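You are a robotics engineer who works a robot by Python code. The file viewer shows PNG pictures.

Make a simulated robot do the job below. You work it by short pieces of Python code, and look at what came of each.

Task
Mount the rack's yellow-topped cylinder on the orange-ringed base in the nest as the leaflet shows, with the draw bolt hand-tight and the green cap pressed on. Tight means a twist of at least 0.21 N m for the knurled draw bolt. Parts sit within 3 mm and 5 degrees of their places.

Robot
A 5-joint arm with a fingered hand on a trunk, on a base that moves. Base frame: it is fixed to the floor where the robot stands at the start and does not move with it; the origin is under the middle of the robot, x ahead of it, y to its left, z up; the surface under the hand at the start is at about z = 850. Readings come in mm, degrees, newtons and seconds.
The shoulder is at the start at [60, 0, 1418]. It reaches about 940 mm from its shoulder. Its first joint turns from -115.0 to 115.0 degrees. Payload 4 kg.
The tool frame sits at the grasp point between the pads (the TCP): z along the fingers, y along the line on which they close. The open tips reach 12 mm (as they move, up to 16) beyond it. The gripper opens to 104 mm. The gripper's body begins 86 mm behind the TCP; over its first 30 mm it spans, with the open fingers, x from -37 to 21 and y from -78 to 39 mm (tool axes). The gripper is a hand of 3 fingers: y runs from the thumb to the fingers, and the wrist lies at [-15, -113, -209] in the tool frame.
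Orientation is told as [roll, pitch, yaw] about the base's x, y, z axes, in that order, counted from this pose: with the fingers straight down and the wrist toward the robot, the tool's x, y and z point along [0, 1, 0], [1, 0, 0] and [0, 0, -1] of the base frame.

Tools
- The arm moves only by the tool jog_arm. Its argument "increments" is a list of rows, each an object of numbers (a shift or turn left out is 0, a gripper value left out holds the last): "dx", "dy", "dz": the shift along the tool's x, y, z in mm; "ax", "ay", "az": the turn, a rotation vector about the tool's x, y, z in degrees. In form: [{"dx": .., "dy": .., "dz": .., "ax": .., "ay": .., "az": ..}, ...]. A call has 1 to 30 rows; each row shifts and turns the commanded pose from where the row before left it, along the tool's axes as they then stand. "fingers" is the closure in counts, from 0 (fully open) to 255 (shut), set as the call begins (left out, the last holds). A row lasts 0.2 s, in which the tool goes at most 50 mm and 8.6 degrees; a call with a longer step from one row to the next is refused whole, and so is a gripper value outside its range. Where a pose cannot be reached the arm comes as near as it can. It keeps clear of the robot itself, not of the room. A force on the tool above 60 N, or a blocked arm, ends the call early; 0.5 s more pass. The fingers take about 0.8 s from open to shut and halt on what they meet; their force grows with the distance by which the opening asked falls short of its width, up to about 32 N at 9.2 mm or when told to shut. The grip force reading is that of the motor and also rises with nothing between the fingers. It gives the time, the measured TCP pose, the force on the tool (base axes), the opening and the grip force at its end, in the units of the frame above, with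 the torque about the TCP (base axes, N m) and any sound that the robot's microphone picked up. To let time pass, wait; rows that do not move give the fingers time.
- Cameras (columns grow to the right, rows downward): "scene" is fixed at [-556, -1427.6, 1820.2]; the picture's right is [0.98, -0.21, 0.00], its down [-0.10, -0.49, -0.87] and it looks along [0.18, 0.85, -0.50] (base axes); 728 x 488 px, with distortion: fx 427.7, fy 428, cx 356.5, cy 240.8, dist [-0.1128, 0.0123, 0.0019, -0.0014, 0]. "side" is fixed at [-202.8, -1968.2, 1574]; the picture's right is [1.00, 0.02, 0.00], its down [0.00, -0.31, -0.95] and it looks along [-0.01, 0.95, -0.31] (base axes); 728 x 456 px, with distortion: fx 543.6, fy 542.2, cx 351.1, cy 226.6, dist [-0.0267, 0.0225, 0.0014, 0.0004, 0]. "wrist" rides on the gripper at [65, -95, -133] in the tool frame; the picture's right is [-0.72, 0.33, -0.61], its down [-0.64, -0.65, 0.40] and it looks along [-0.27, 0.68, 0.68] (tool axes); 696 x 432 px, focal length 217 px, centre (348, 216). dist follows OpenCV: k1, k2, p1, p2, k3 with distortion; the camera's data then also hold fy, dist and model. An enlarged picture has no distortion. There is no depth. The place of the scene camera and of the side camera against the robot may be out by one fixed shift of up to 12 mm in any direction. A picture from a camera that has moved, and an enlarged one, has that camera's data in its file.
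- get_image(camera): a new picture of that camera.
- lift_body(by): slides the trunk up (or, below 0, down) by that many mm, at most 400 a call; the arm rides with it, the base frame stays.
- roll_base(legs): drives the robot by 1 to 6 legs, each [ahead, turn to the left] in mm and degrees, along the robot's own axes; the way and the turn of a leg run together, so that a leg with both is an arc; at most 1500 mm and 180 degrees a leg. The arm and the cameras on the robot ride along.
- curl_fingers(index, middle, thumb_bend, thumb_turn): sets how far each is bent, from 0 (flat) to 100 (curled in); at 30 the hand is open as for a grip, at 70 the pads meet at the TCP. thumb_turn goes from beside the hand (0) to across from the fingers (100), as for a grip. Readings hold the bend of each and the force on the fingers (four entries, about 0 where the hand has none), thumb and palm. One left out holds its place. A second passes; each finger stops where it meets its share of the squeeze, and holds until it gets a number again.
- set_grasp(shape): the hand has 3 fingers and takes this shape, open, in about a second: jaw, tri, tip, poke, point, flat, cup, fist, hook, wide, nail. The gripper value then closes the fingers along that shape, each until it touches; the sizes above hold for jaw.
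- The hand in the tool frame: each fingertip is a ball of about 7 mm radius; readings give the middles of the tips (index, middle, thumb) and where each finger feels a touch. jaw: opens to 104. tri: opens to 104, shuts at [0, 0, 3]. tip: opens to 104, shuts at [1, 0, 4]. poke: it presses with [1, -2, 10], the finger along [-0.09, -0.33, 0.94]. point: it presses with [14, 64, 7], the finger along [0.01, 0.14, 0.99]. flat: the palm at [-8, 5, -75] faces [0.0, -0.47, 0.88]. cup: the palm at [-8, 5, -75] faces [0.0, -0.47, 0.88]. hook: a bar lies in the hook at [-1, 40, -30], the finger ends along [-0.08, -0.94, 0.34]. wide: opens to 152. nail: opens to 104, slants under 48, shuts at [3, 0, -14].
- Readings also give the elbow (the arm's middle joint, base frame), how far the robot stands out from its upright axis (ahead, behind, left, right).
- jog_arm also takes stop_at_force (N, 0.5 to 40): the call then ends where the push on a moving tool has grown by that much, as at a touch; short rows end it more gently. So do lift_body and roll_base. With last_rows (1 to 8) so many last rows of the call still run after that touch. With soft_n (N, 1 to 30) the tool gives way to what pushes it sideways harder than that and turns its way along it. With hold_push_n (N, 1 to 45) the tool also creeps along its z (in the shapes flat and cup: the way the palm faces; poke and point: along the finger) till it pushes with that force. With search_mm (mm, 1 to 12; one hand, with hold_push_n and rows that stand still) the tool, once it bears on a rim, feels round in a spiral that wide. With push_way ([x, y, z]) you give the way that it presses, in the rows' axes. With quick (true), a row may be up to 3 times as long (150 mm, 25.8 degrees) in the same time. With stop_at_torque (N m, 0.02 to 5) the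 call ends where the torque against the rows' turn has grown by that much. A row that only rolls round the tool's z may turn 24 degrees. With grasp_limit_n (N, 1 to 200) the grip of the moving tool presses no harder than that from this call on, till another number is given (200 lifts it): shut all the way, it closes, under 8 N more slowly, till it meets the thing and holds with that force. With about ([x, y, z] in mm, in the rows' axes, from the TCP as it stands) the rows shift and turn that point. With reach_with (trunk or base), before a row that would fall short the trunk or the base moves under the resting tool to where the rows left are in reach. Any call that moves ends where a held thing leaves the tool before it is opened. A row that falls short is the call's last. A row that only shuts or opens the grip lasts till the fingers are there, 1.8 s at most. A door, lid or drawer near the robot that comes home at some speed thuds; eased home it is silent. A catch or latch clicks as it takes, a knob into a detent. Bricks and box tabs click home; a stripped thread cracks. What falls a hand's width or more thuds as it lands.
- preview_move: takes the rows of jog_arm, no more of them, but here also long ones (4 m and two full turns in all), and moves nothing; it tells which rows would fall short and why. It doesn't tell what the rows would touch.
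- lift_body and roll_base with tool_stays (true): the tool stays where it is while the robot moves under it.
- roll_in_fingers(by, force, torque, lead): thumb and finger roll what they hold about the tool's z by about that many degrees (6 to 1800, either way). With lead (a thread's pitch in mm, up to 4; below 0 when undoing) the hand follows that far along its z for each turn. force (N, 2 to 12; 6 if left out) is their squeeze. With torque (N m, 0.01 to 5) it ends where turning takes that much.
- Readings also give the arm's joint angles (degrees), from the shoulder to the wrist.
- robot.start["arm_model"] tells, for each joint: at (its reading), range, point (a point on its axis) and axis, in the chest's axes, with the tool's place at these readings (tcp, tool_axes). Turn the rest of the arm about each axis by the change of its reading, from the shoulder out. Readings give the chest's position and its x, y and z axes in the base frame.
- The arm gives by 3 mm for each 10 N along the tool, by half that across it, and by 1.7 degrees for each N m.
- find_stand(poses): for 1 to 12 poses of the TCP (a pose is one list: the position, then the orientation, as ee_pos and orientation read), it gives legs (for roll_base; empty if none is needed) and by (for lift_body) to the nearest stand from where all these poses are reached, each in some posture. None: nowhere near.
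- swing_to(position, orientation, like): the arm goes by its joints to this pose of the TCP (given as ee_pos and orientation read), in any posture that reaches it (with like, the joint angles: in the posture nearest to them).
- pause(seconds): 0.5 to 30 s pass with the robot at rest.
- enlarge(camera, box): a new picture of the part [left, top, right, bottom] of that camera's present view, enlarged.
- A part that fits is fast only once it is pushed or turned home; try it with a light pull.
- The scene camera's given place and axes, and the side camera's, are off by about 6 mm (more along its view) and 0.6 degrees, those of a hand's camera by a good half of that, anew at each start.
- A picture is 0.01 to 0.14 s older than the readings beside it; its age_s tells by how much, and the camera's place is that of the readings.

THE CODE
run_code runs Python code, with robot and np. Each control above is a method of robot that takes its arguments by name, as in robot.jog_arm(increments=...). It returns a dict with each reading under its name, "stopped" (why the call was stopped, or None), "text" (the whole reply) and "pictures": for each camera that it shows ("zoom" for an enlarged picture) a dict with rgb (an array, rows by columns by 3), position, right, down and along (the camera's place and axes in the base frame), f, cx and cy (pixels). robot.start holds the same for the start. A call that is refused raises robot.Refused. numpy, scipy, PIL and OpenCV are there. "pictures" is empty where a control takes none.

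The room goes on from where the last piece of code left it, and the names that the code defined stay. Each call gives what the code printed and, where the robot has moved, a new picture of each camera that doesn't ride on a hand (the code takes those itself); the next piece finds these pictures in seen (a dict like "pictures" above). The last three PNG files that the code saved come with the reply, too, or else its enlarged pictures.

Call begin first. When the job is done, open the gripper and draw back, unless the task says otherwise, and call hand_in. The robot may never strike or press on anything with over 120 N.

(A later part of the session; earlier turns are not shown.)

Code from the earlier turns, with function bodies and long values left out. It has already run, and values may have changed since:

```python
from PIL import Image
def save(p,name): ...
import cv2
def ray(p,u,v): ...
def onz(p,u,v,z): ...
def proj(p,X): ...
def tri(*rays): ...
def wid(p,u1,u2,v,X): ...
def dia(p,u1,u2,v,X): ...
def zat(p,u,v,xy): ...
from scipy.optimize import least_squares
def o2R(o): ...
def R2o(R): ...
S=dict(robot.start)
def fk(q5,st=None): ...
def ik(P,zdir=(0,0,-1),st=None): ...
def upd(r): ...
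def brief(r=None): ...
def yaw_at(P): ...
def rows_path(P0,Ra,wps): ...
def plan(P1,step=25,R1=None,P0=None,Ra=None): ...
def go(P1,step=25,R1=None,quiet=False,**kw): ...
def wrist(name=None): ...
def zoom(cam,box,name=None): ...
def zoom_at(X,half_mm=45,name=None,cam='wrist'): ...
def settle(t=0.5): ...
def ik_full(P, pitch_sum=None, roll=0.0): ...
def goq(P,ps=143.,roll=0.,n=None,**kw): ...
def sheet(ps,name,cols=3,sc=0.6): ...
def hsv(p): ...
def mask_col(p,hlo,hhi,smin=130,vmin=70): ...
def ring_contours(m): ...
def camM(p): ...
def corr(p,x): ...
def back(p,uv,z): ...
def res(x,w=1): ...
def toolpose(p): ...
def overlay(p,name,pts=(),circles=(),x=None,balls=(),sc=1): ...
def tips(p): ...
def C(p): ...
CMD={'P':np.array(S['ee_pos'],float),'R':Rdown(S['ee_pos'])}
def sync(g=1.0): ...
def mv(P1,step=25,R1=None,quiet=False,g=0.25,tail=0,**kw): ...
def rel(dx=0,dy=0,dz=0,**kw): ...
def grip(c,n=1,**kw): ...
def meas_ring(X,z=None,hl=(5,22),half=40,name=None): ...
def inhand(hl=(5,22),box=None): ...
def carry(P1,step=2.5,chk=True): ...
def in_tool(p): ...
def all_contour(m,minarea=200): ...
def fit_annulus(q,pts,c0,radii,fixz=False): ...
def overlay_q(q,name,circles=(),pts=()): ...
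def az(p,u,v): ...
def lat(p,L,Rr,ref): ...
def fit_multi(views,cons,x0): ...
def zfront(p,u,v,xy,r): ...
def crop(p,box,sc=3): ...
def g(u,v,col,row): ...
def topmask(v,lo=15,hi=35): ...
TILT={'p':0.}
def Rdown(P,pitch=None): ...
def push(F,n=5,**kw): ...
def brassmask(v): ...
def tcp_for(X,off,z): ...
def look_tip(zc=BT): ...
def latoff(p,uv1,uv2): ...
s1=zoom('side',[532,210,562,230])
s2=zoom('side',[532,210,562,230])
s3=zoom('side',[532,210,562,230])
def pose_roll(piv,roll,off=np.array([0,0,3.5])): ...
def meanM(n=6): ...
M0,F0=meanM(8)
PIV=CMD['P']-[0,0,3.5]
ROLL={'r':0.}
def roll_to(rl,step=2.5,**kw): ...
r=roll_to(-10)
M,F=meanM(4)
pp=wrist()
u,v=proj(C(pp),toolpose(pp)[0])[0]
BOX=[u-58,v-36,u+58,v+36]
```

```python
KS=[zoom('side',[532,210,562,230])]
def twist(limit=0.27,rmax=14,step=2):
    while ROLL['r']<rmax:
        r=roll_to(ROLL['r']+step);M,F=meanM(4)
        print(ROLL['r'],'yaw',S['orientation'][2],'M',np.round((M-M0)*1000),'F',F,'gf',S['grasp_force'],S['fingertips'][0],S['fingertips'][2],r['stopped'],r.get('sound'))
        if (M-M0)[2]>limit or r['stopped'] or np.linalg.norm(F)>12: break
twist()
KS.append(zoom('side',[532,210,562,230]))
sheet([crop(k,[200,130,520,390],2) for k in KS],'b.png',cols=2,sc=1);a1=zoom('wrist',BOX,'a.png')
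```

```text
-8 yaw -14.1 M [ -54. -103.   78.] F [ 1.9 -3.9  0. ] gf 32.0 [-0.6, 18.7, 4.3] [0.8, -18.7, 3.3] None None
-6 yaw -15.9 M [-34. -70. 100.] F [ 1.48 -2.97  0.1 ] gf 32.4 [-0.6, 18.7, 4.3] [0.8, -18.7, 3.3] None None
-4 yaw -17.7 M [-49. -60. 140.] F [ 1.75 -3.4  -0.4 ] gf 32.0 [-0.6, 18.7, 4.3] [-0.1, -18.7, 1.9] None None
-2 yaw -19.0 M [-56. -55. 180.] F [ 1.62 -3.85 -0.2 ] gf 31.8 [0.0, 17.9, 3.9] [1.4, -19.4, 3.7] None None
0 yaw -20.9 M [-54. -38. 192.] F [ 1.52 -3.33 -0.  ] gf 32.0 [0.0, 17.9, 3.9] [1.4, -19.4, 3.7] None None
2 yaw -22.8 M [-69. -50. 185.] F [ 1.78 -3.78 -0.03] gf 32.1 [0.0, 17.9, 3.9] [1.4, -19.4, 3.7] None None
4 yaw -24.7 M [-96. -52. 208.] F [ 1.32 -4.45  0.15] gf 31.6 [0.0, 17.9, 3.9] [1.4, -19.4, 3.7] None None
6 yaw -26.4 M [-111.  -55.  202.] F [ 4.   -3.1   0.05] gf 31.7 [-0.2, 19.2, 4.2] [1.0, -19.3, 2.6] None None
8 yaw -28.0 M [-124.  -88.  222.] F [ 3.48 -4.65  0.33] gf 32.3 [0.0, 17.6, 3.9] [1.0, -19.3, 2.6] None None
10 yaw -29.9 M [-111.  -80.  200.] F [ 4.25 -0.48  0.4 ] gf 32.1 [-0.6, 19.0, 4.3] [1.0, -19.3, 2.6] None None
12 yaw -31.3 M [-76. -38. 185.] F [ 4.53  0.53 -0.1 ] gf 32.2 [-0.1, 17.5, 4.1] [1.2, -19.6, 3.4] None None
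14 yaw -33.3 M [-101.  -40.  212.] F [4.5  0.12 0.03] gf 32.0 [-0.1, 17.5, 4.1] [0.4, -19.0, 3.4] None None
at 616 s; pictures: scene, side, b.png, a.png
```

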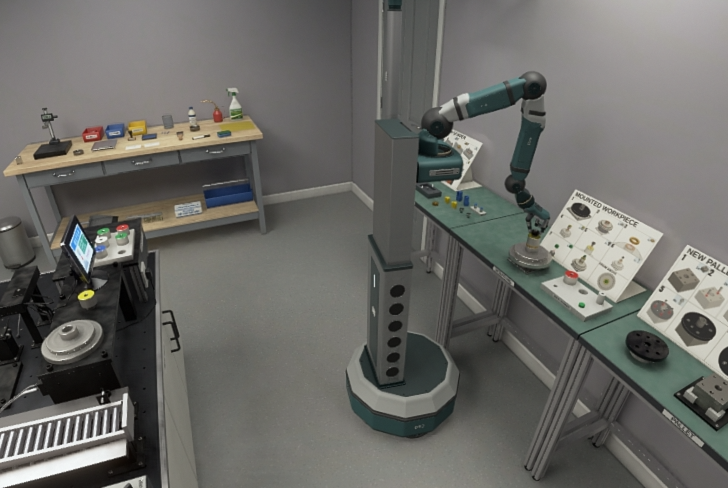

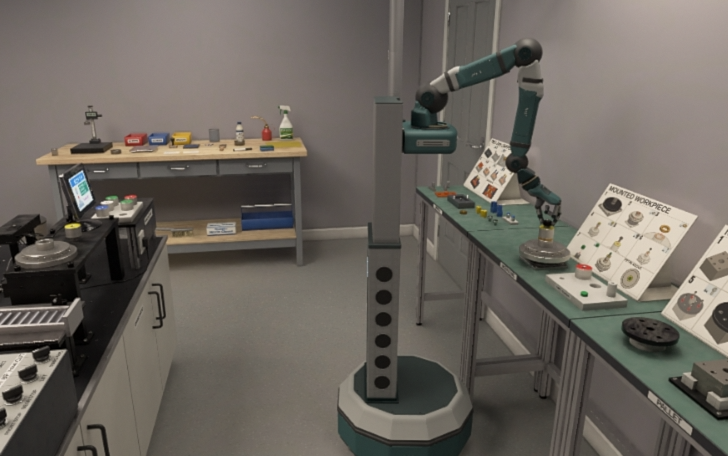

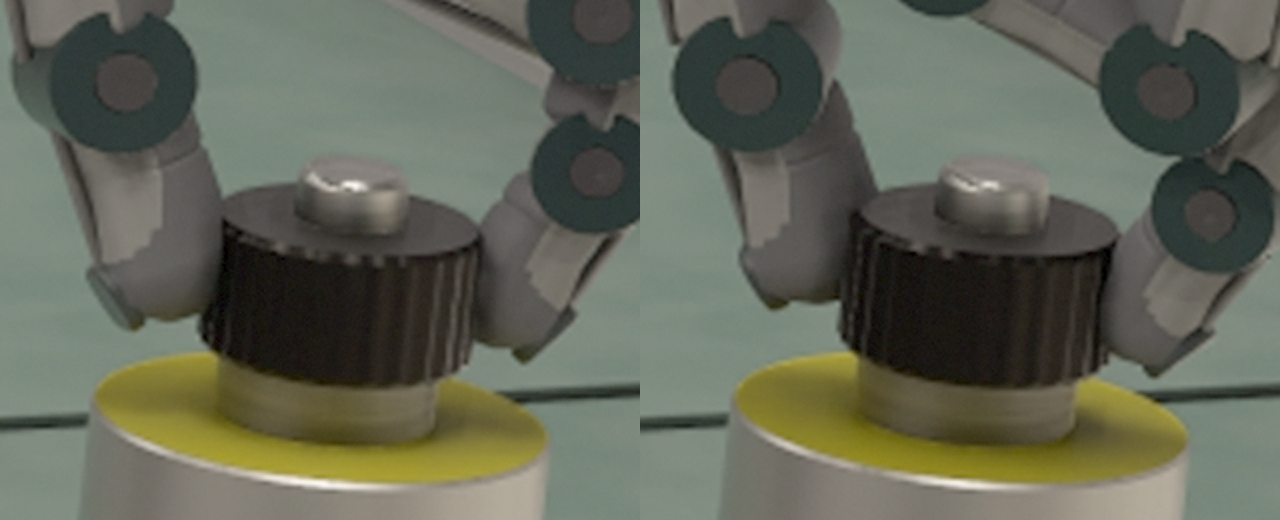

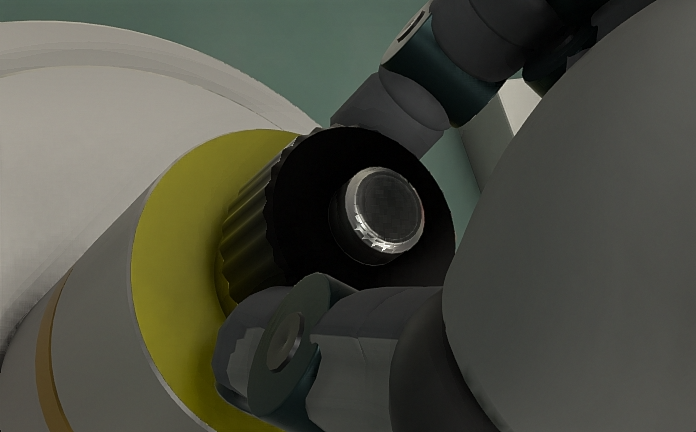

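```python
def stroke(limit=0.27,r0=-10,rmax=14,step=2,pics=True):
    roll_to(ROLL['r']-3)
    grip(150,n=3);roll_to(r0);grip(255,n=6)
    ks=[]
    while ROLL['r']<rmax:
        r=roll_to(ROLL['r']+step);M,F=meanM(5)
        if pics: ks.append(zoom('side',[532,210,562,230]))
        print(ROLL['r'],'yaw',S['orientation'][2],'M',np.round((M-M0)*1000),'F',F,'gf',S['grasp_force'],r['stopped'],r.get('sound'))
        if (M-M0)[2]>limit or r['stopped'] or np.linalg.norm(F)>12: break
    return ks
PIV=PIV+[0.3,-0.4,0]*np.ones(3)*0
ks=stroke()
strip=[np.asarray(k['rgb'])[240:275,295:450].astype(float) for k in ks]
im=np.concatenate(strip,0);im=(255*np.clip(im/110,0,1)**0.6).astype(np.uint8)
Image.fromarray(cv2.resize(im,None,fx=5,fy=2,interpolation=cv2.INTER_CUBIC)).save('a.png')
```

```text
t 619.0 pos [466.9, -147.0, 1005.2] ori [6.6, -0.3, -30.6] F [-0.4, 0.0, 0.2] M [0.0, -0.04, -0.05] gap 43.8 gf 0.1 stop None
  tips [[-0.1, 28.3, 4.7], [-8.5, -4.8, -47.5], [0.0, -29.9, 3.1]] ff [0.0, 0.1, 0.1, 0.0, 0.0, 0.0] touch None
t 623.4 pos [465.2, -145.6, 1005.5] ori [-6.0, -0.1, -12.6] F [0.9, 0.6, 0.4] M [-0.04, -0.08, 0.02] gap 20.3 gf 31.7 stop None
  tips [[0.6, 19.2, 3.5], [-8.9, -3.3, -58.2], [0.5, -18.3, 3.2]] ff [30.7, 0.1, 0.1, 0.1, 29.7, 0.0] touch [[-0.3, 16.3, 3.9], None, [0.5, -13.6, 3.0]]
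-8 yaw -13.9 M [-20. -72.  64.] F [2.44 0.7  0.22] gf 31.4 None None
-6 yaw -15.9 M [-12. -86. 150.] F [2.   1.24 0.02] gf 32.2 None None
-4 yaw -17.4 M [-20. -32. 246.] F [2.2  2.98 0.32] gf 32.1 None None
-2 yaw -19.2 M [-18. -38. 233.] F [2.2  2.82 0.  ] gf 32.7 None None
0 yaw -21.0 M [-36. -47. 262.] F [2.14 2.62 0.36] gf 32.9 None None
2 yaw -22.7 M [-38. -24. 217.] F [2.18 1.94 0.16] gf 32.2 None None
4 yaw -24.6 M [-56. -12. 229.] F [2.24 2.96 0.24] gf 31.8 None None
6 yaw -26.2 M [-44. -30. 260.] F [2.88 4.48 0.38] gf 31.9 None None
8 yaw -28.1 M [-74. -12. 262.] F [2.42 2.7  0.66] gf 31.8 None None
10 yaw -29.7 M [-56. -10. 279.] F [1.18 2.82 0.56] gf 32.2 None None
at 655 s; pictures: scene, side, a.png
```

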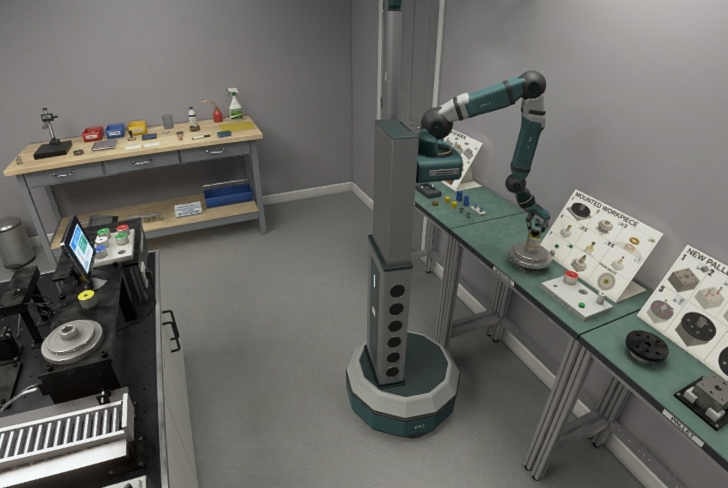

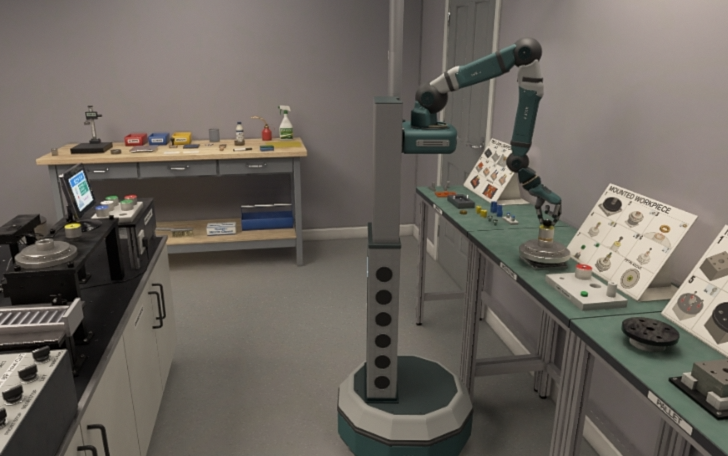

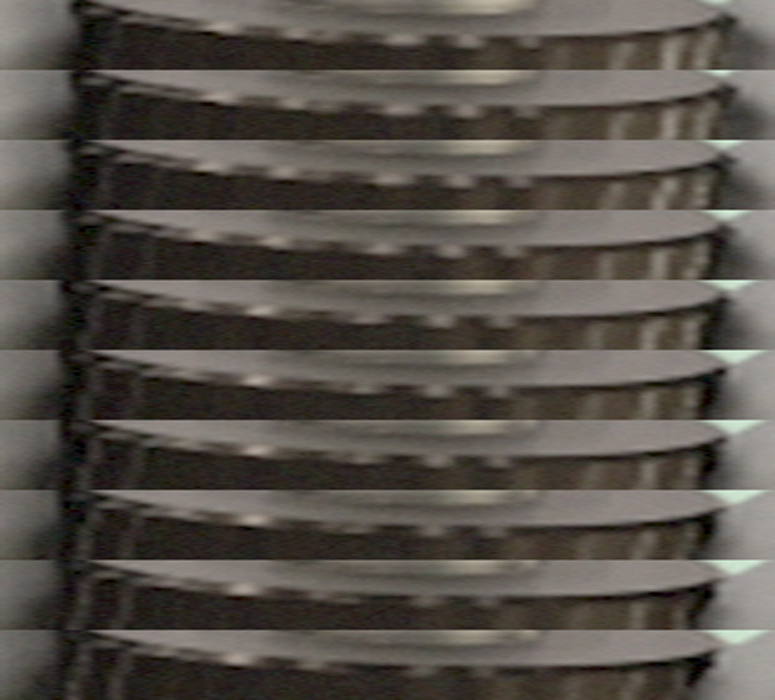

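```python
ks=stroke(limit=0.305,r0=-10,rmax=8)
M,F=meanM(10);print('held',np.round((M-M0)*1000),F)
strip=[np.asarray(k['rgb'])[240:275,295:450].astype(float) for k in ks]
im=np.concatenate(strip,0);im=(255*np.clip(im/110,0,1)**0.6).astype(np.uint8)
Image.fromarray(cv2.resize(im,None,fx=5,fy=2,interpolation=cv2.INTER_CUBIC)).save('a.png')
```

```text
t 658.5 pos [466.9, -144.8, 1004.9] ori [4.3, 0.0, -27.4] F [0.1, -0.4, 0.5] M [0.02, -0.04, -0.03] gap 43.9 gf 0.1 stop None
  tips [[0.1, 27.8, 4.1], [-8.8, -2.1, -46.8], [-1.0, -30.3, 3.2]] ff [0.0, 0.0, 0.1, 0.1, 0.0, 0.0] touch None
t 662.9 pos [464.4, -146.0, 1005.8] ori [-6.0, -0.1, -12.5] F [-1.7, 0.3, -0.2] M [0.02, 0.01, 0.01] gap 19.7 gf 32.2 stop None
  tips [[0.8, 19.2, 4.5], [-7.6, -3.0, -58.0], [-0.6, -17.7, 2.9]] ff [30.5, 0.1, 0.0, 0.1, 31.8, 0.0] touch [[1.1, 15.9, 4.0], None, [-0.1, -13.3, 2.8]]
-8 yaw -13.9 M [-10. -16. 104.] F [-0.94  0.14  0.04] gf 32.1 None None
-6 yaw -15.8 M [ -6.  -8. 234.] F [-0.46  1.06 -0.16] gf 32.3 None None
-4 yaw -17.5 M [-10.   8. 270.] F [-0.44  1.96  0.46] gf 31.8 None None
-2 yaw -19.2 M [-18.  -3. 302.] F [-0.3   1.72  0.14] gf 32.2 None None
0 yaw -21.1 M [-10.  24. 314.] F [-0.3   3.2   0.44] gf 32.0 None None
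held [-20.  14. 300.] [-0.55  2.85  0.07]
at 684 s; pictures: scene, side, a.png
```

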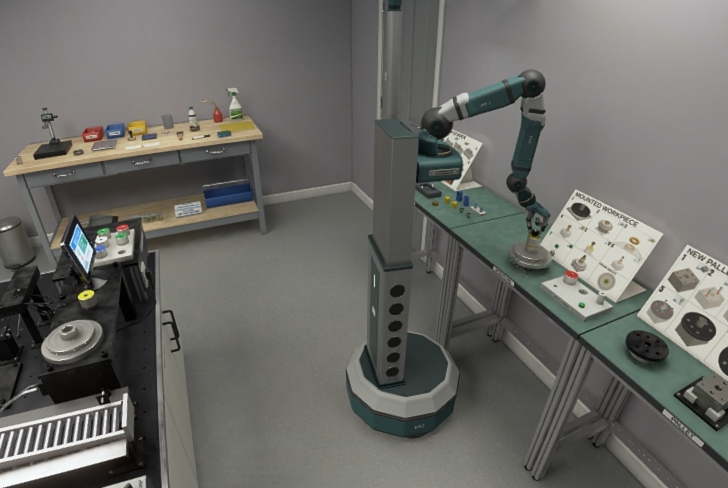

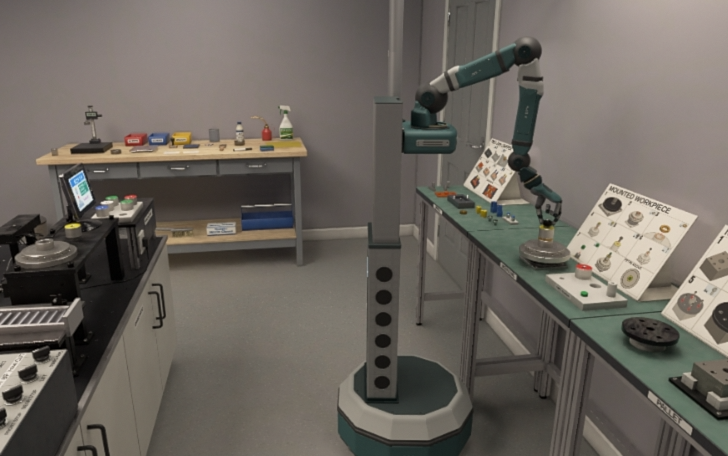

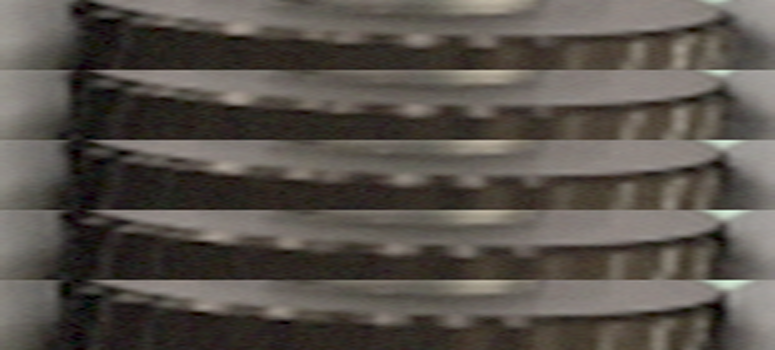

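```python
roll_to(ROLL['r']-2.5)
grip(145,n=3);roll_to(0)
sK3=zoom('side',[532,210,562,230])
rel(dz=45,step=10,quiet=True)
KV=[];K3=np.array([464.7,-147.4,1015.])
for P in([470,-205,1065],[445,-195,1055],[455,-185,1070]):
    mv(P,quiet=True);settle();KV.append(zoom_at(K3-[0,0,8],25))
sheet([overlay_q(C(v),None,[(K3,4.8),(K3-[0,0,6.3],14.5),(np.r_[K3[:2],986.2],24.3)],[K3]) for v in KV],'a.png',cols=2,sc=0.8)
CP=np.array([482.8,-468.9,884.5]);CV=[]
for P in([450,-330,1050],[440,-470,1000],[445,-510,965],[430,-490,940],[465,-520,950]):
    mv(P,quiet=True);settle()
    if P[2]<990: CV.append(zoom_at(CP-[0,0,4],18))
sheet([overlay_q(C(v),None,[(CP,9),(CP-[0,0,2],11),(CP-[0,0,10],11)],[CP]) for v in CV]+[zoom('side',[572,286,596,302])],'b.png',cols=2,sc=1)
```

```text
t 686.6 pos [464.6, -148.7, 1007.0] ori [-1.6, -0.1, -19.3] F [-0.7, 0.0, 0.3] M [-0.03, 0.01, 0.03] gap 45.7 gf 0.1 stop None
  tips [[0.5, 30.0, 4.0], [-8.7, -4.6, -47.0], [-0.8, -31.4, 2.6]] ff [0.0, 0.0, 0.1, 0.1, 0.1, 0.1] touch None
at 701 s; pictures: scene, side, a.png, b.png
```

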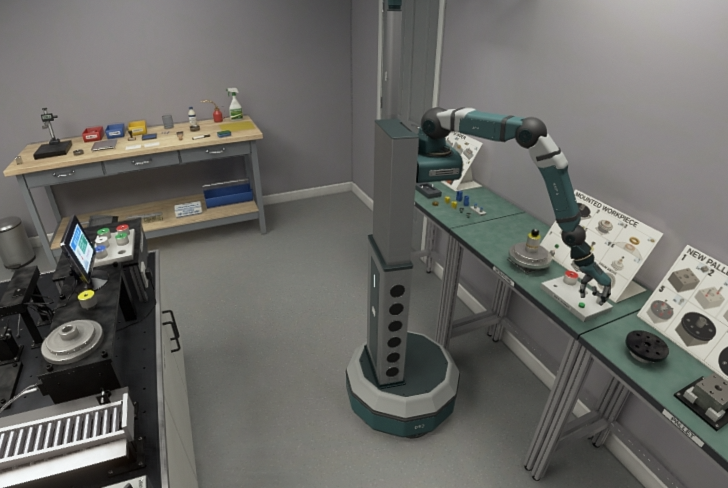

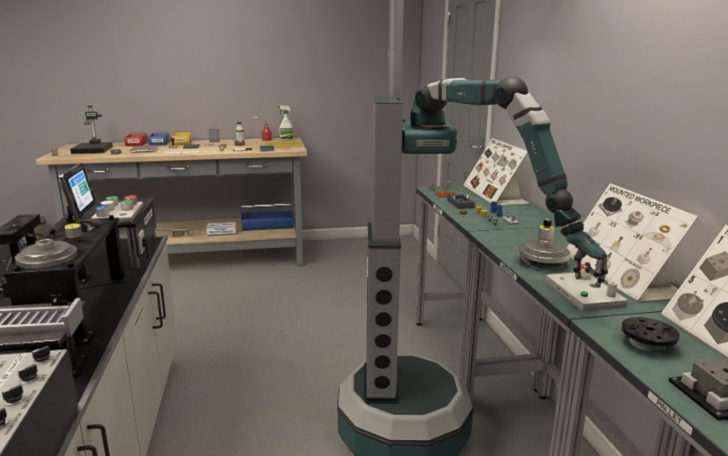

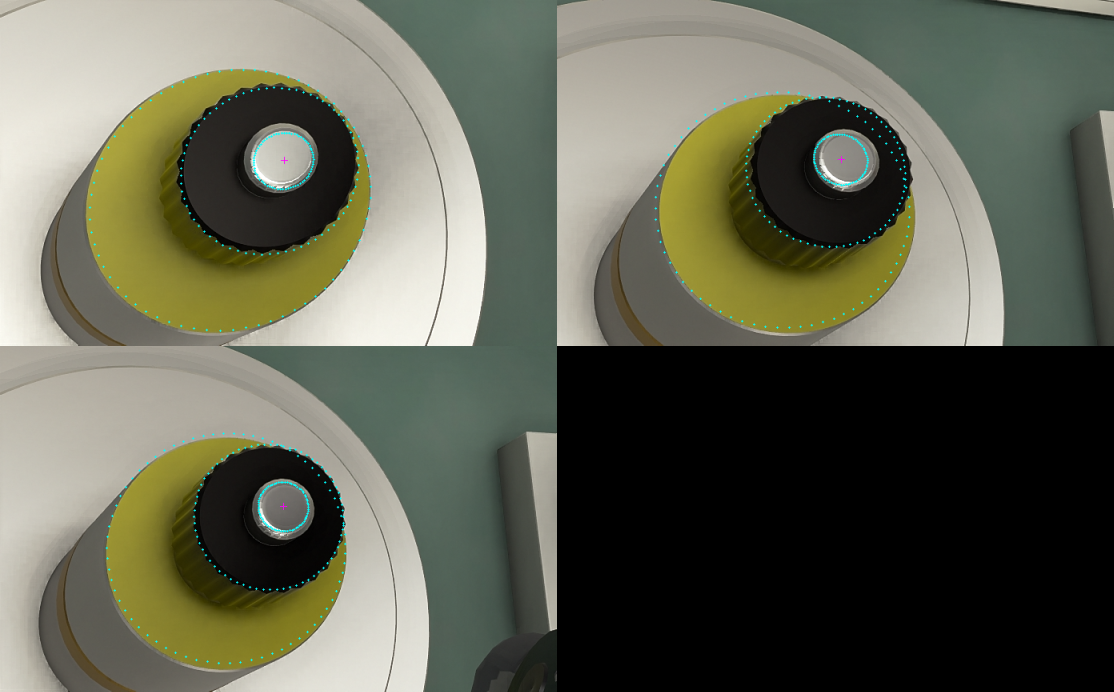

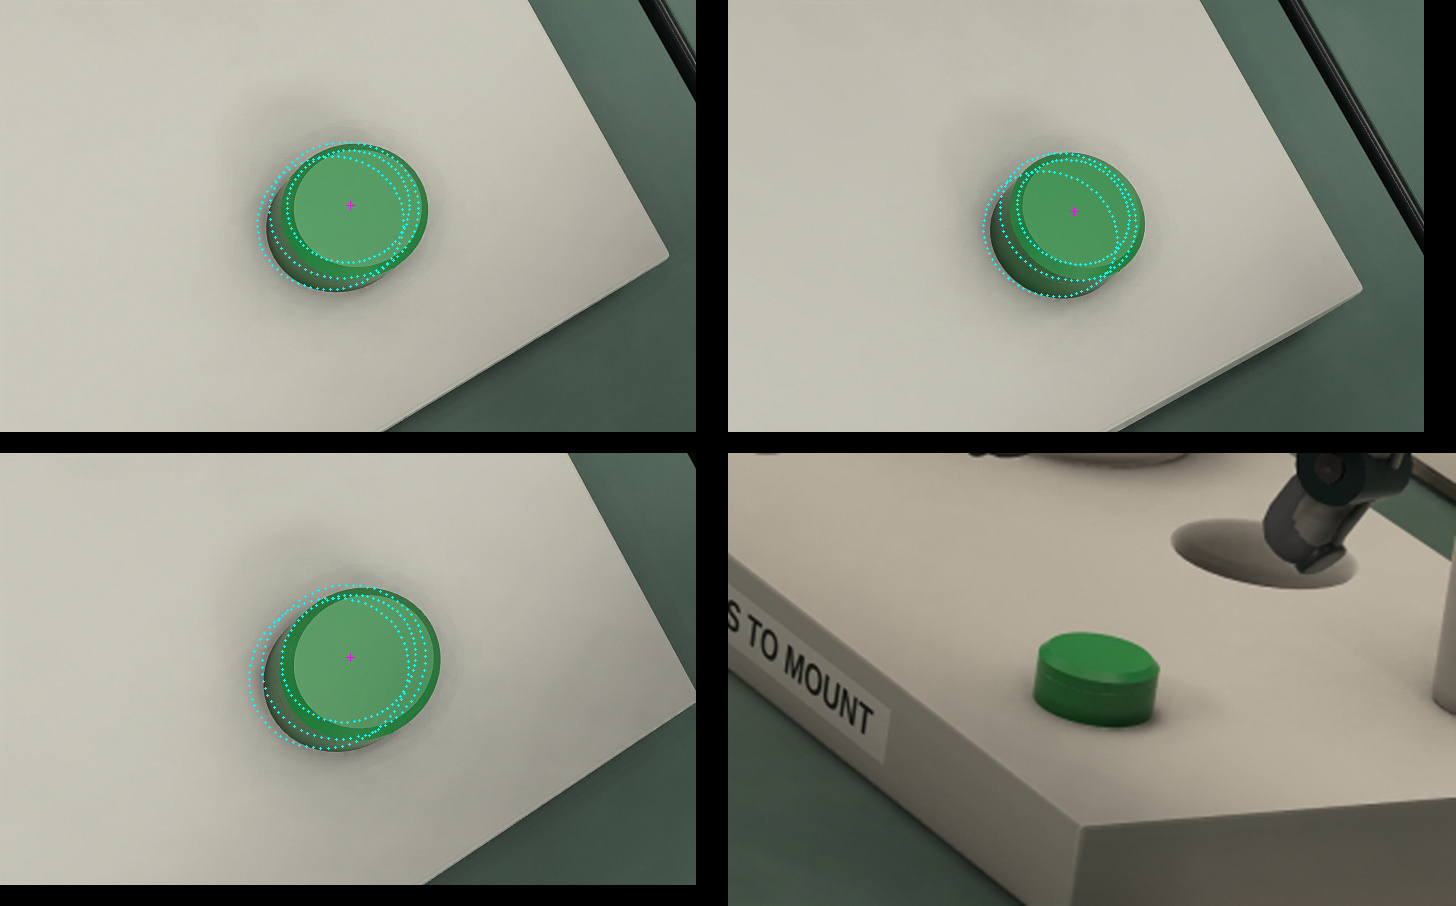

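```python
pp=[onz(C(v),*uv,884.3) for v,uv in zip(CV,[(357,208),(1080-728,213),(362,660-453)])];print(pp);CP=np.mean(pp,0)
mv([465,-490,955],quiet=True)
upd(robot.set_grasp(shape='nail'))
grip(174,n=5,grasp_limit_n=200);settle(1)
TILT['p']=-1.0
mv(tcp_for(CP,[2,0],920),quiet=True);mv(tcp_for(CP,[2,0],886),step=6,stop_at_force=4);settle()
p=zoom_at(CP,35);overlay(p,'a.png',pts=[CP]+tips(p),circles=[(CP,9),(CP-[0,0,10],11)]);print(toolpose(p)[0],tcp_for(CP,[2,0],886))
r=rel(dz=-22,step=1.5,stop_at_force=3);print(r['fingertips'],r['finger forces'],r.get('touch'))
push(3,5)
p=zoom_at(CP,30);overlay(p,'c.png',pts=[CP]+tips(p),circles=[(CP,9),(CP-[0,0,10],11)]);print(toolpose(p)[0])
zoom('side',[565,275,610,305],'b.png');
```

```text
[array([ 482.17, -469.83,  884.3 ]), array([ 482.44, -469.75,  884.3 ]), array([ 481.98, -470.3 ,  884.3 ])]
t 705.6 pos [466.3, -489.3, 953.8] ori [0.1, -0.1, -51.5] F [-0.3, -0.6, -0.7] M [-0.03, 0.02, -0.04] gap 33.0 gf 0.0 stop None
  tips [[1.9, 23.5, -13.9], [-9.1, -3.7, -47.2], [2.2, -24.5, -14.7]] ff [0.0, 0.0, 0.0, 0.0, 0.1, 0.1] touch None
t 709.2 pos [480.0, -471.0, 884.8] ori [0.0, -1.1, -49.5] F [-0.2, -1.7, -0.2] M [-0.01, 0.01, -0.02] gap 33.0 gf 0.1 stop None
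[ 480.78 -471.63  885.24] [ 480.68 -471.27  886.  ]
t 713.3 pos [483.0, -470.6, 867.6] ori [0.0, -1.1, -49.5] F [-0.9, 0.0, 1.5] M [0.01, -0.01, 0.02] gap 33.1 gf 0.1 stop stopped in row 15: the force on the tool changed by as much as was asked; the commanded pose now lies on the row's line, as far along as the tool got
[[1.9, 23.5, -13.9], [-9.1, -3.7, -47.2], [2.2, -24.5, -14.7]] [0.0, 0.1, 0.0, 0.0, 0.9, 0.0] [None, None, [0.2, -24.6, -7.6]]
t 714.4 pos [482.8, -470.8, 867.3] ori [0.0, -1.1, -49.5] F [-0.7, 0.3, 3.9] M [0.0, 0.02, 0.0] gap 33.3 gf 0.0 stop None
  tips [[1.9, 23.5, -13.9], [-9.1, -3.7, -47.2], [2.2, -24.5, -14.7]] [1.3, 0.0, 0.0, 0.0, 1.9, 0.0] [[6.1, 20.2, -6.7], None, [0.1, -25.9, -7.0]]
[ 482.9  -473.18  866.83]
at 714 s; pictures: scene, side, a.png, c.png, b.png
```

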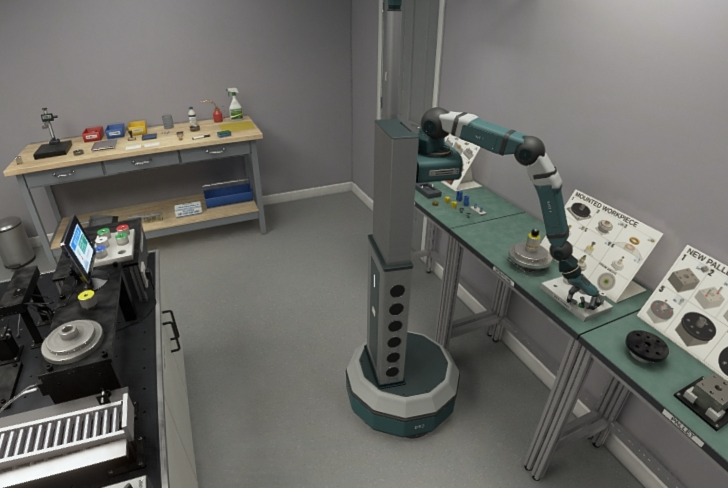

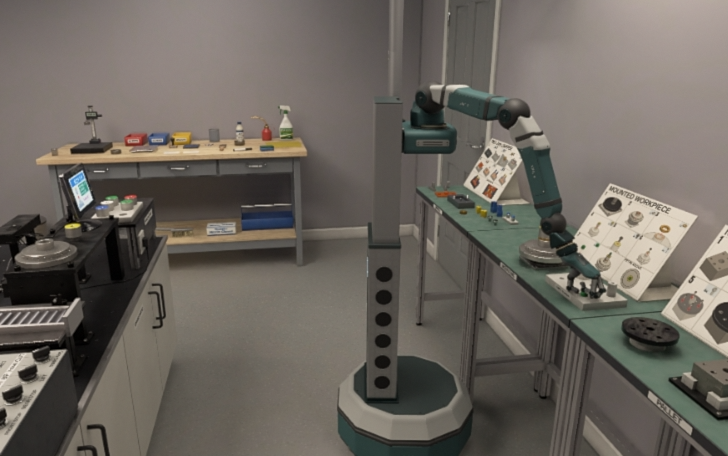

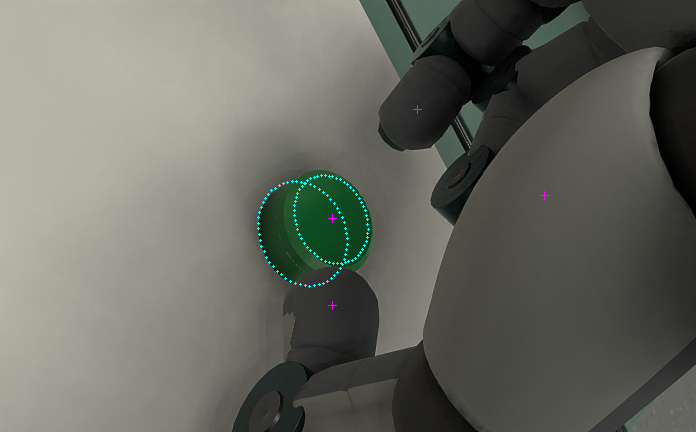

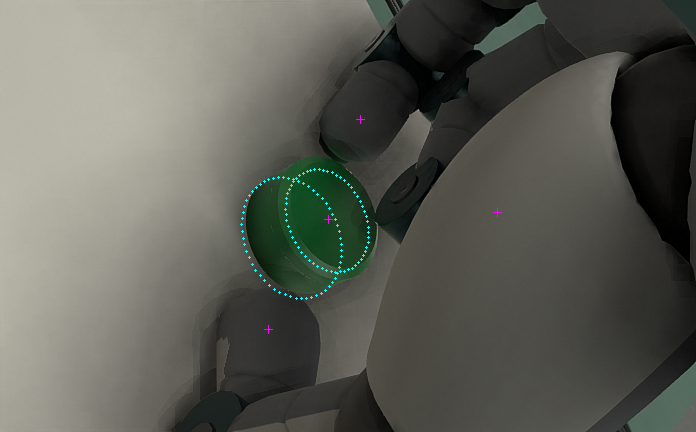

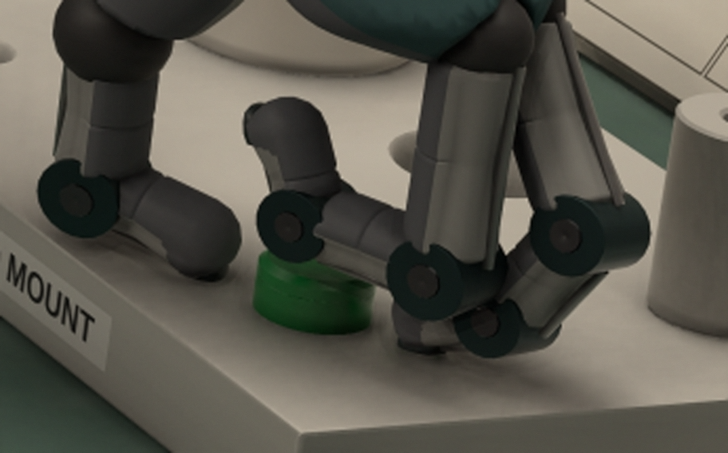

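```python
r=grip(255,n=8,grasp_limit_n=4,hold_push_n=3)
push(3,4)
s0=zoom('side',[565,275,610,305])
sync(1);CMD['R']=Rdown(CMD['P']);CMD['P'][2]-=1
r=rel(dz=10,step=1.5);settle(2);brief();print(S['fingertips'],S['finger forces'],S.get('touch'))
pp=wrist();u,v=proj(C(pp),toolpose(pp)[0]+[0,0,10])[0];BOX=[u-58,v-36,u+58,v+36]
a0=zoom('wrist',BOX);s1=zoom('side',[565,275,610,305]);s2=zoom('scene',[560,285,605,315])
sheet([s0,s1,s2,a0],'a.png',cols=2,sc=0.9)
```

```text
t 716.3 pos [484.0, -469.3, 867.4] ori [0.2, -1.2, -49.4] F [-1.9, 1.2, 4.2] M [0.02, -0.03, 0.0] gap 16.3 gf 4.2 stop None
  tips [[2.8, 15.2, -13.1], [-9.1, -3.2, -53.6], [2.2, -17.7, -14.9]] ff [8.3, 0.0, 0.0, 0.1, 7.6, 0.1] touch [[2.5, 10.2, -10.2], None, [1.9, -13.2, -13.2]]
t 717.3 pos [484.0, -469.2, 867.6] ori [0.2, -1.2, -49.4] F [-0.4, 0.4, 4.4] M [0.0, -0.07, -0.01] gap 16.3 gf 3.2 stop None
  tips [[2.8, 15.2, -13.1], [-9.2, -2.9, -54.7], [1.6, -17.1, -15.1]] [7.7, 0.0, 0.0, 0.1, 6.1, 0.0] [[2.0, 9.8, -10.3], None, [2.2, -12.1, -13.8]]
t 719.0 pos [484.0, -470.3, 877.9] ori [0.3, -1.0, -49.4] F [0.7, -0.2, 0.0] M [-0.01, 0.03, 0.02] gap 15.9 gf 4.2 stop None
t 721.0 pos [483.8, -470.1, 877.6] ori [0.3, -1.0, -49.4] F [0.7, 0.6, 0.4] M [0.02, 0.02, -0.01] gap 15.8 gf 4.1 stop None
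[[2.8, 15.2, -13.1], [-9.2, -2.9, -54.7], [1.6, -17.1, -15.1]] [4.7, 0.0, 0.0, 0.0, 4.7, 0.0] [[2.7, 9.8, -12.2], None, [0.5, -11.6, -14.3]]
at 721 s; pictures: scene, side, a.png
```

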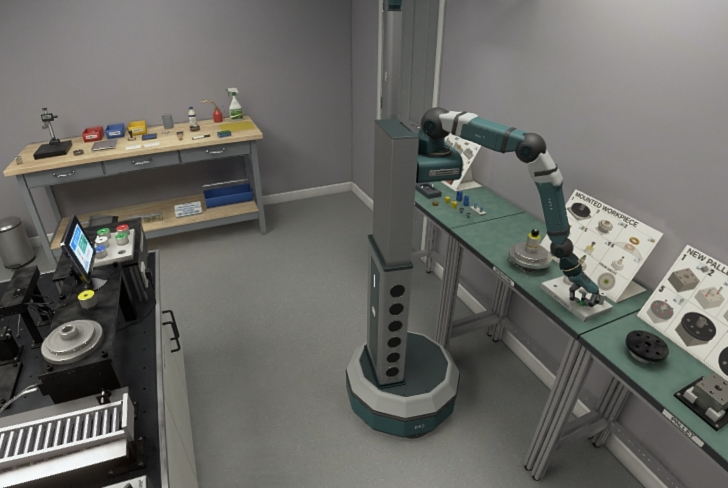

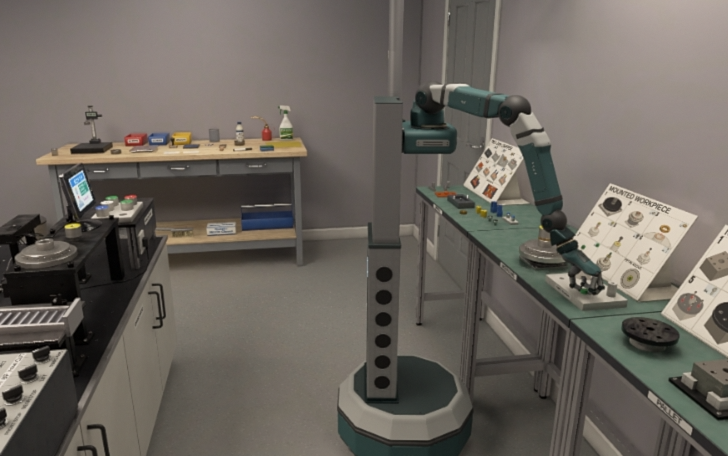

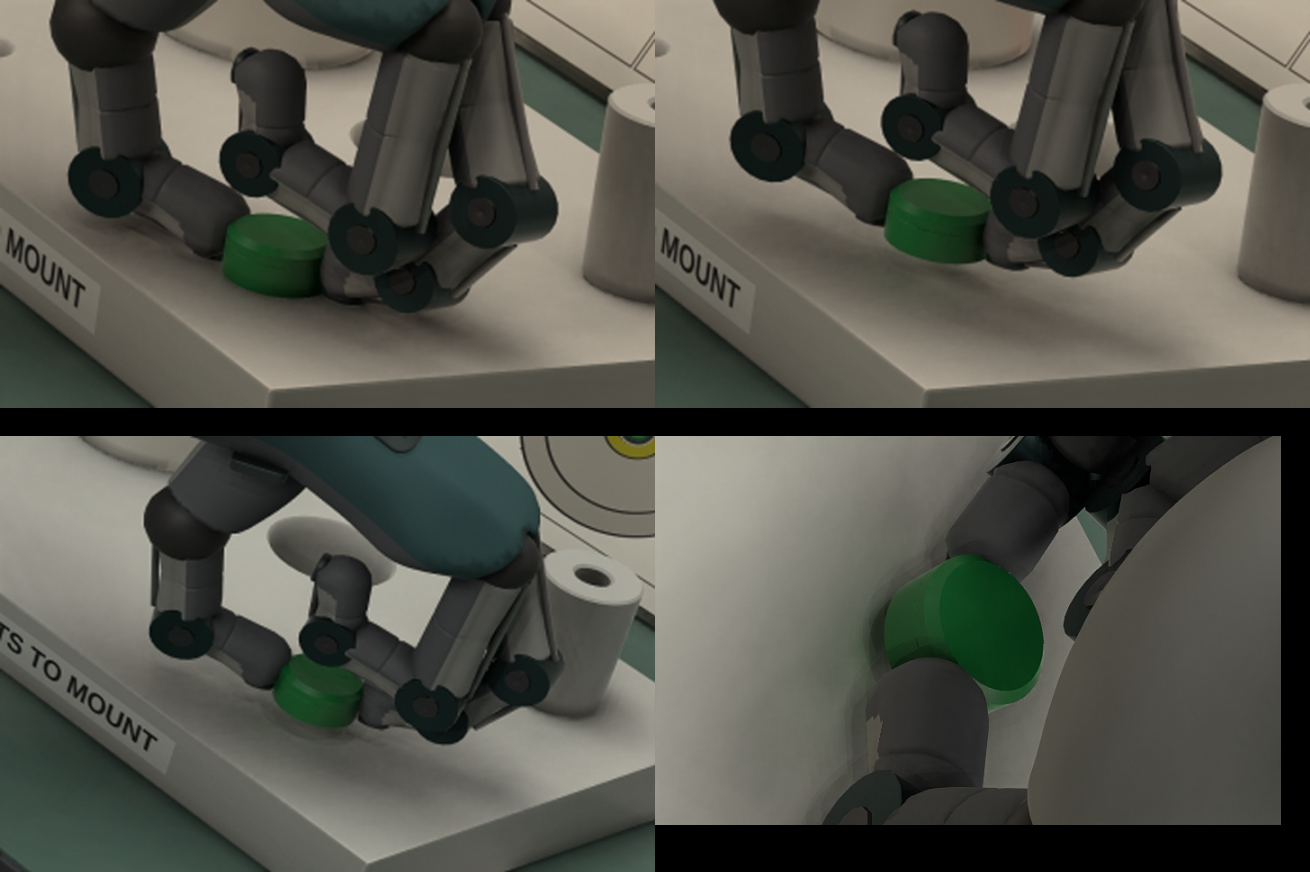

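```python
mv([478,-440,930],step=5,g=0)
if not S['stopped']: mv([470,-300,1025],step=8,g=0)
if not S['stopped']: mv(tcp_for(K3,[2,-1],1025),step=8,g=0)
if not S['stopped']: mv(tcp_for(K3,[2,-1],1015),step=2.5,g=0,stop_at_force=2)
settle();brief();print(S['fingertips'],S['finger forces'],S.get('touch'))
a1=zoom('wrist',BOX,'a.png');print(toolpose(a1)[0])
sA=zoom('side',[532,207,562,227]);sB=zoom('scene',[522,216,552,236])
sheet([crop(sA,[260,130,460,330]),crop(sB,[240,130,440,330])],'b.png',cols=2,sc=1)
```

```text
t 724.0 pos [477.5, -441.6, 929.7] ori [0.1, -1.1, -48.0] F [1.0, 0.0, -1.1] M [0.03, -0.04, 0.0] gap 15.8 gf 3.8 stop None
t 728.7 pos [469.0, -299.4, 1024.2] ori [-0.2, -0.9, -37.7] F [-0.3, -1.0, -0.4] M [0.01, 0.03, 0.03] gap 15.8 gf 4.3 stop None
t 732.9 pos [462.5, -151.6, 1026.0] ori [0.1, -1.1, -22.1] F [0.0, 0.2, 0.8] M [0.01, 0.0, 0.0] gap 16.9 gf 3.5 stop None
t 734.3 pos [462.5, -149.4, 1015.4] ori [0.1, -1.1, -22.1] F [-0.2, 0.5, 0.2] M [-0.01, -0.03, 0.01] gap 16.9 gf 3.3 stop None
t 734.8 pos [462.6, -149.5, 1015.6] ori [0.1, -1.1, -22.1] F [-0.5, -0.1, -0.5] M [0.01, 0.0, 0.02] gap 16.9 gf 3.0 stop None
[[3.3, 14.4, -13.1], [-9.1, -4.7, -53.6], [2.5, -17.9, -15.2]] [3.8, 0.0, 0.1, 0.1, 3.7, 0.0] [[2.0, 9.1, -11.3], None, [0.5, -11.9, -14.4]]
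[ 464.18 -150.53 1015.43]
at 735 s; pictures: scene, side, a.png, b.png
```

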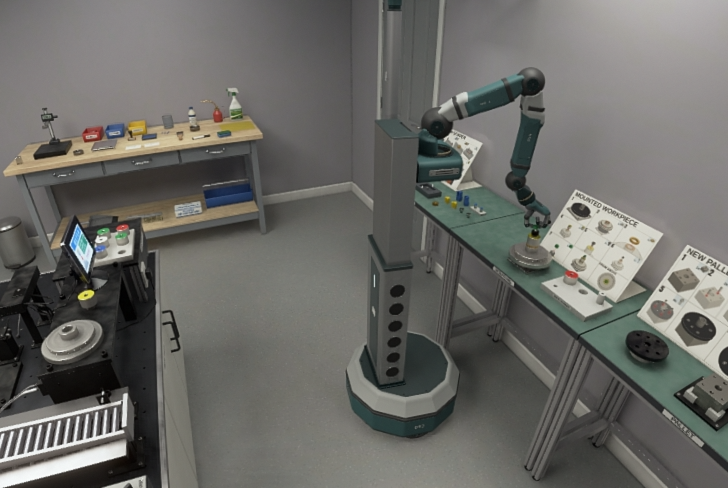

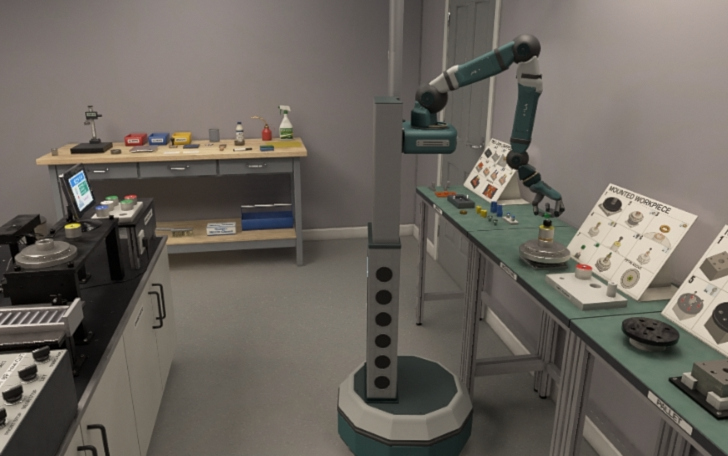

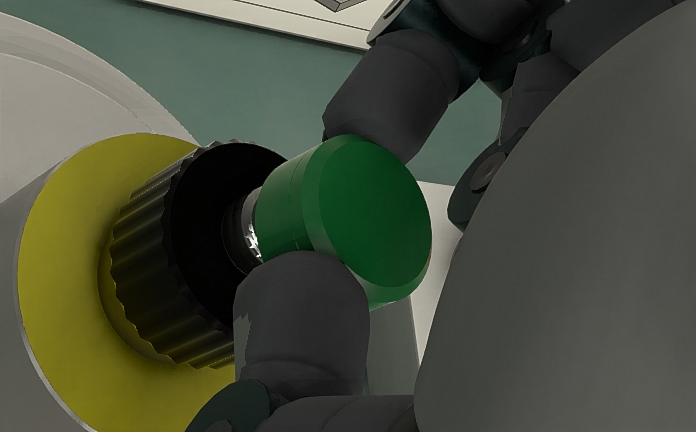

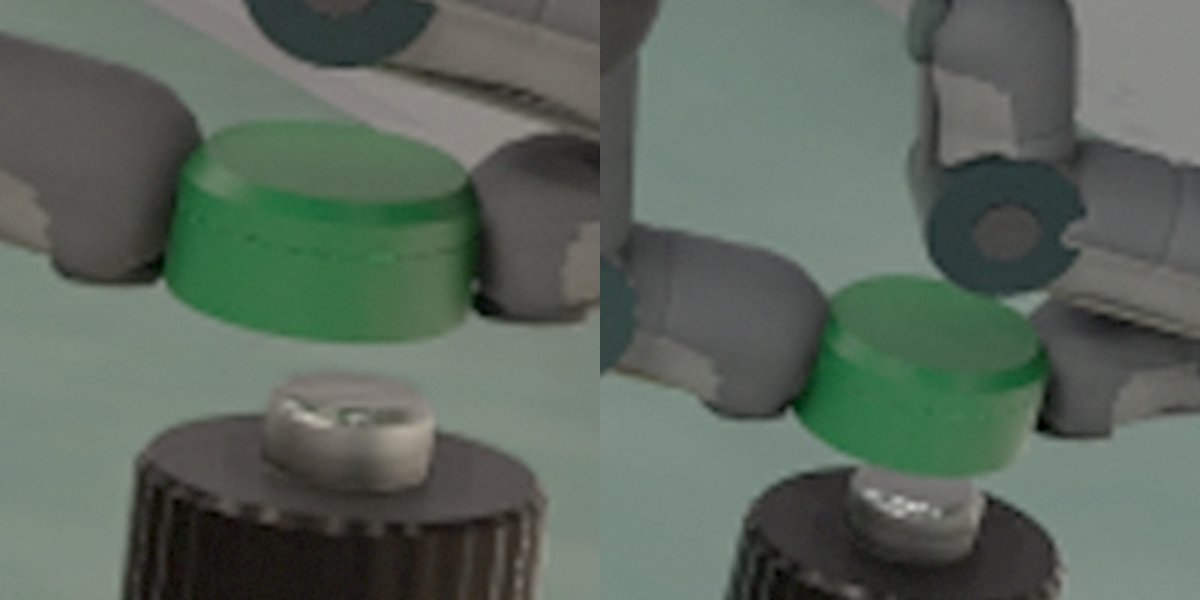

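```python
rel(dx=3.8,dy=2.0,step=2);rel(dz=-3,step=1,stop_at_force=2);settle();brief()
def look_cap():
    a1=zoom('wrist',BOX);print(toolpose(a1)[0])
    sA=zoom('side',[532,207,562,227]);sB=zoom('scene',[522,216,552,236])
    sheet([crop(sA,[280,150,480,350]),crop(sB,[260,150,460,350])],'b.png',cols=2,sc=1)
    return a1,sA,sB
a1,sA,sB=look_cap()
q=in_tool(a1);CT=onz(q,377,211,-16.5);print(CT)
Image.fromarray(crop(overlay_q(q,None,[(CT,9.2),(CT+[0,0,10],11),(CT+[0,0,10+9.5],14.5),(CT+[0,0,10+9.5+22.5],24.3)]),[0,60,480,432],2)['rgb']).save('a.png')
```

```text
t 735.7 pos [467.4, -148.7, 1016.4] ori [0.1, -1.1, -21.7] F [-0.7, -0.3, -0.1] M [0.0, -0.02, 0.03] gap 16.9 gf 3.1 stop None
t 736.6 pos [468.4, -149.1, 1013.3] ori [0.1, -1.1, -21.6] F [-0.4, -0.5, -1.1] M [0.0, -0.01, 0.0] gap 16.9 gf 3.0 stop None
t 737.1 pos [468.3, -149.1, 1013.3] ori [0.1, -1.1, -21.6] F [0.6, 0.6, 0.0] M [-0.01, -0.06, 0.05] gap 16.9 gf 3.0 stop None
[ 468.02 -149.01 1014.68]
[ -0.56  -1.38 -16.5 ]
at 737 s; pictures: scene, side, b.png, a.png
```

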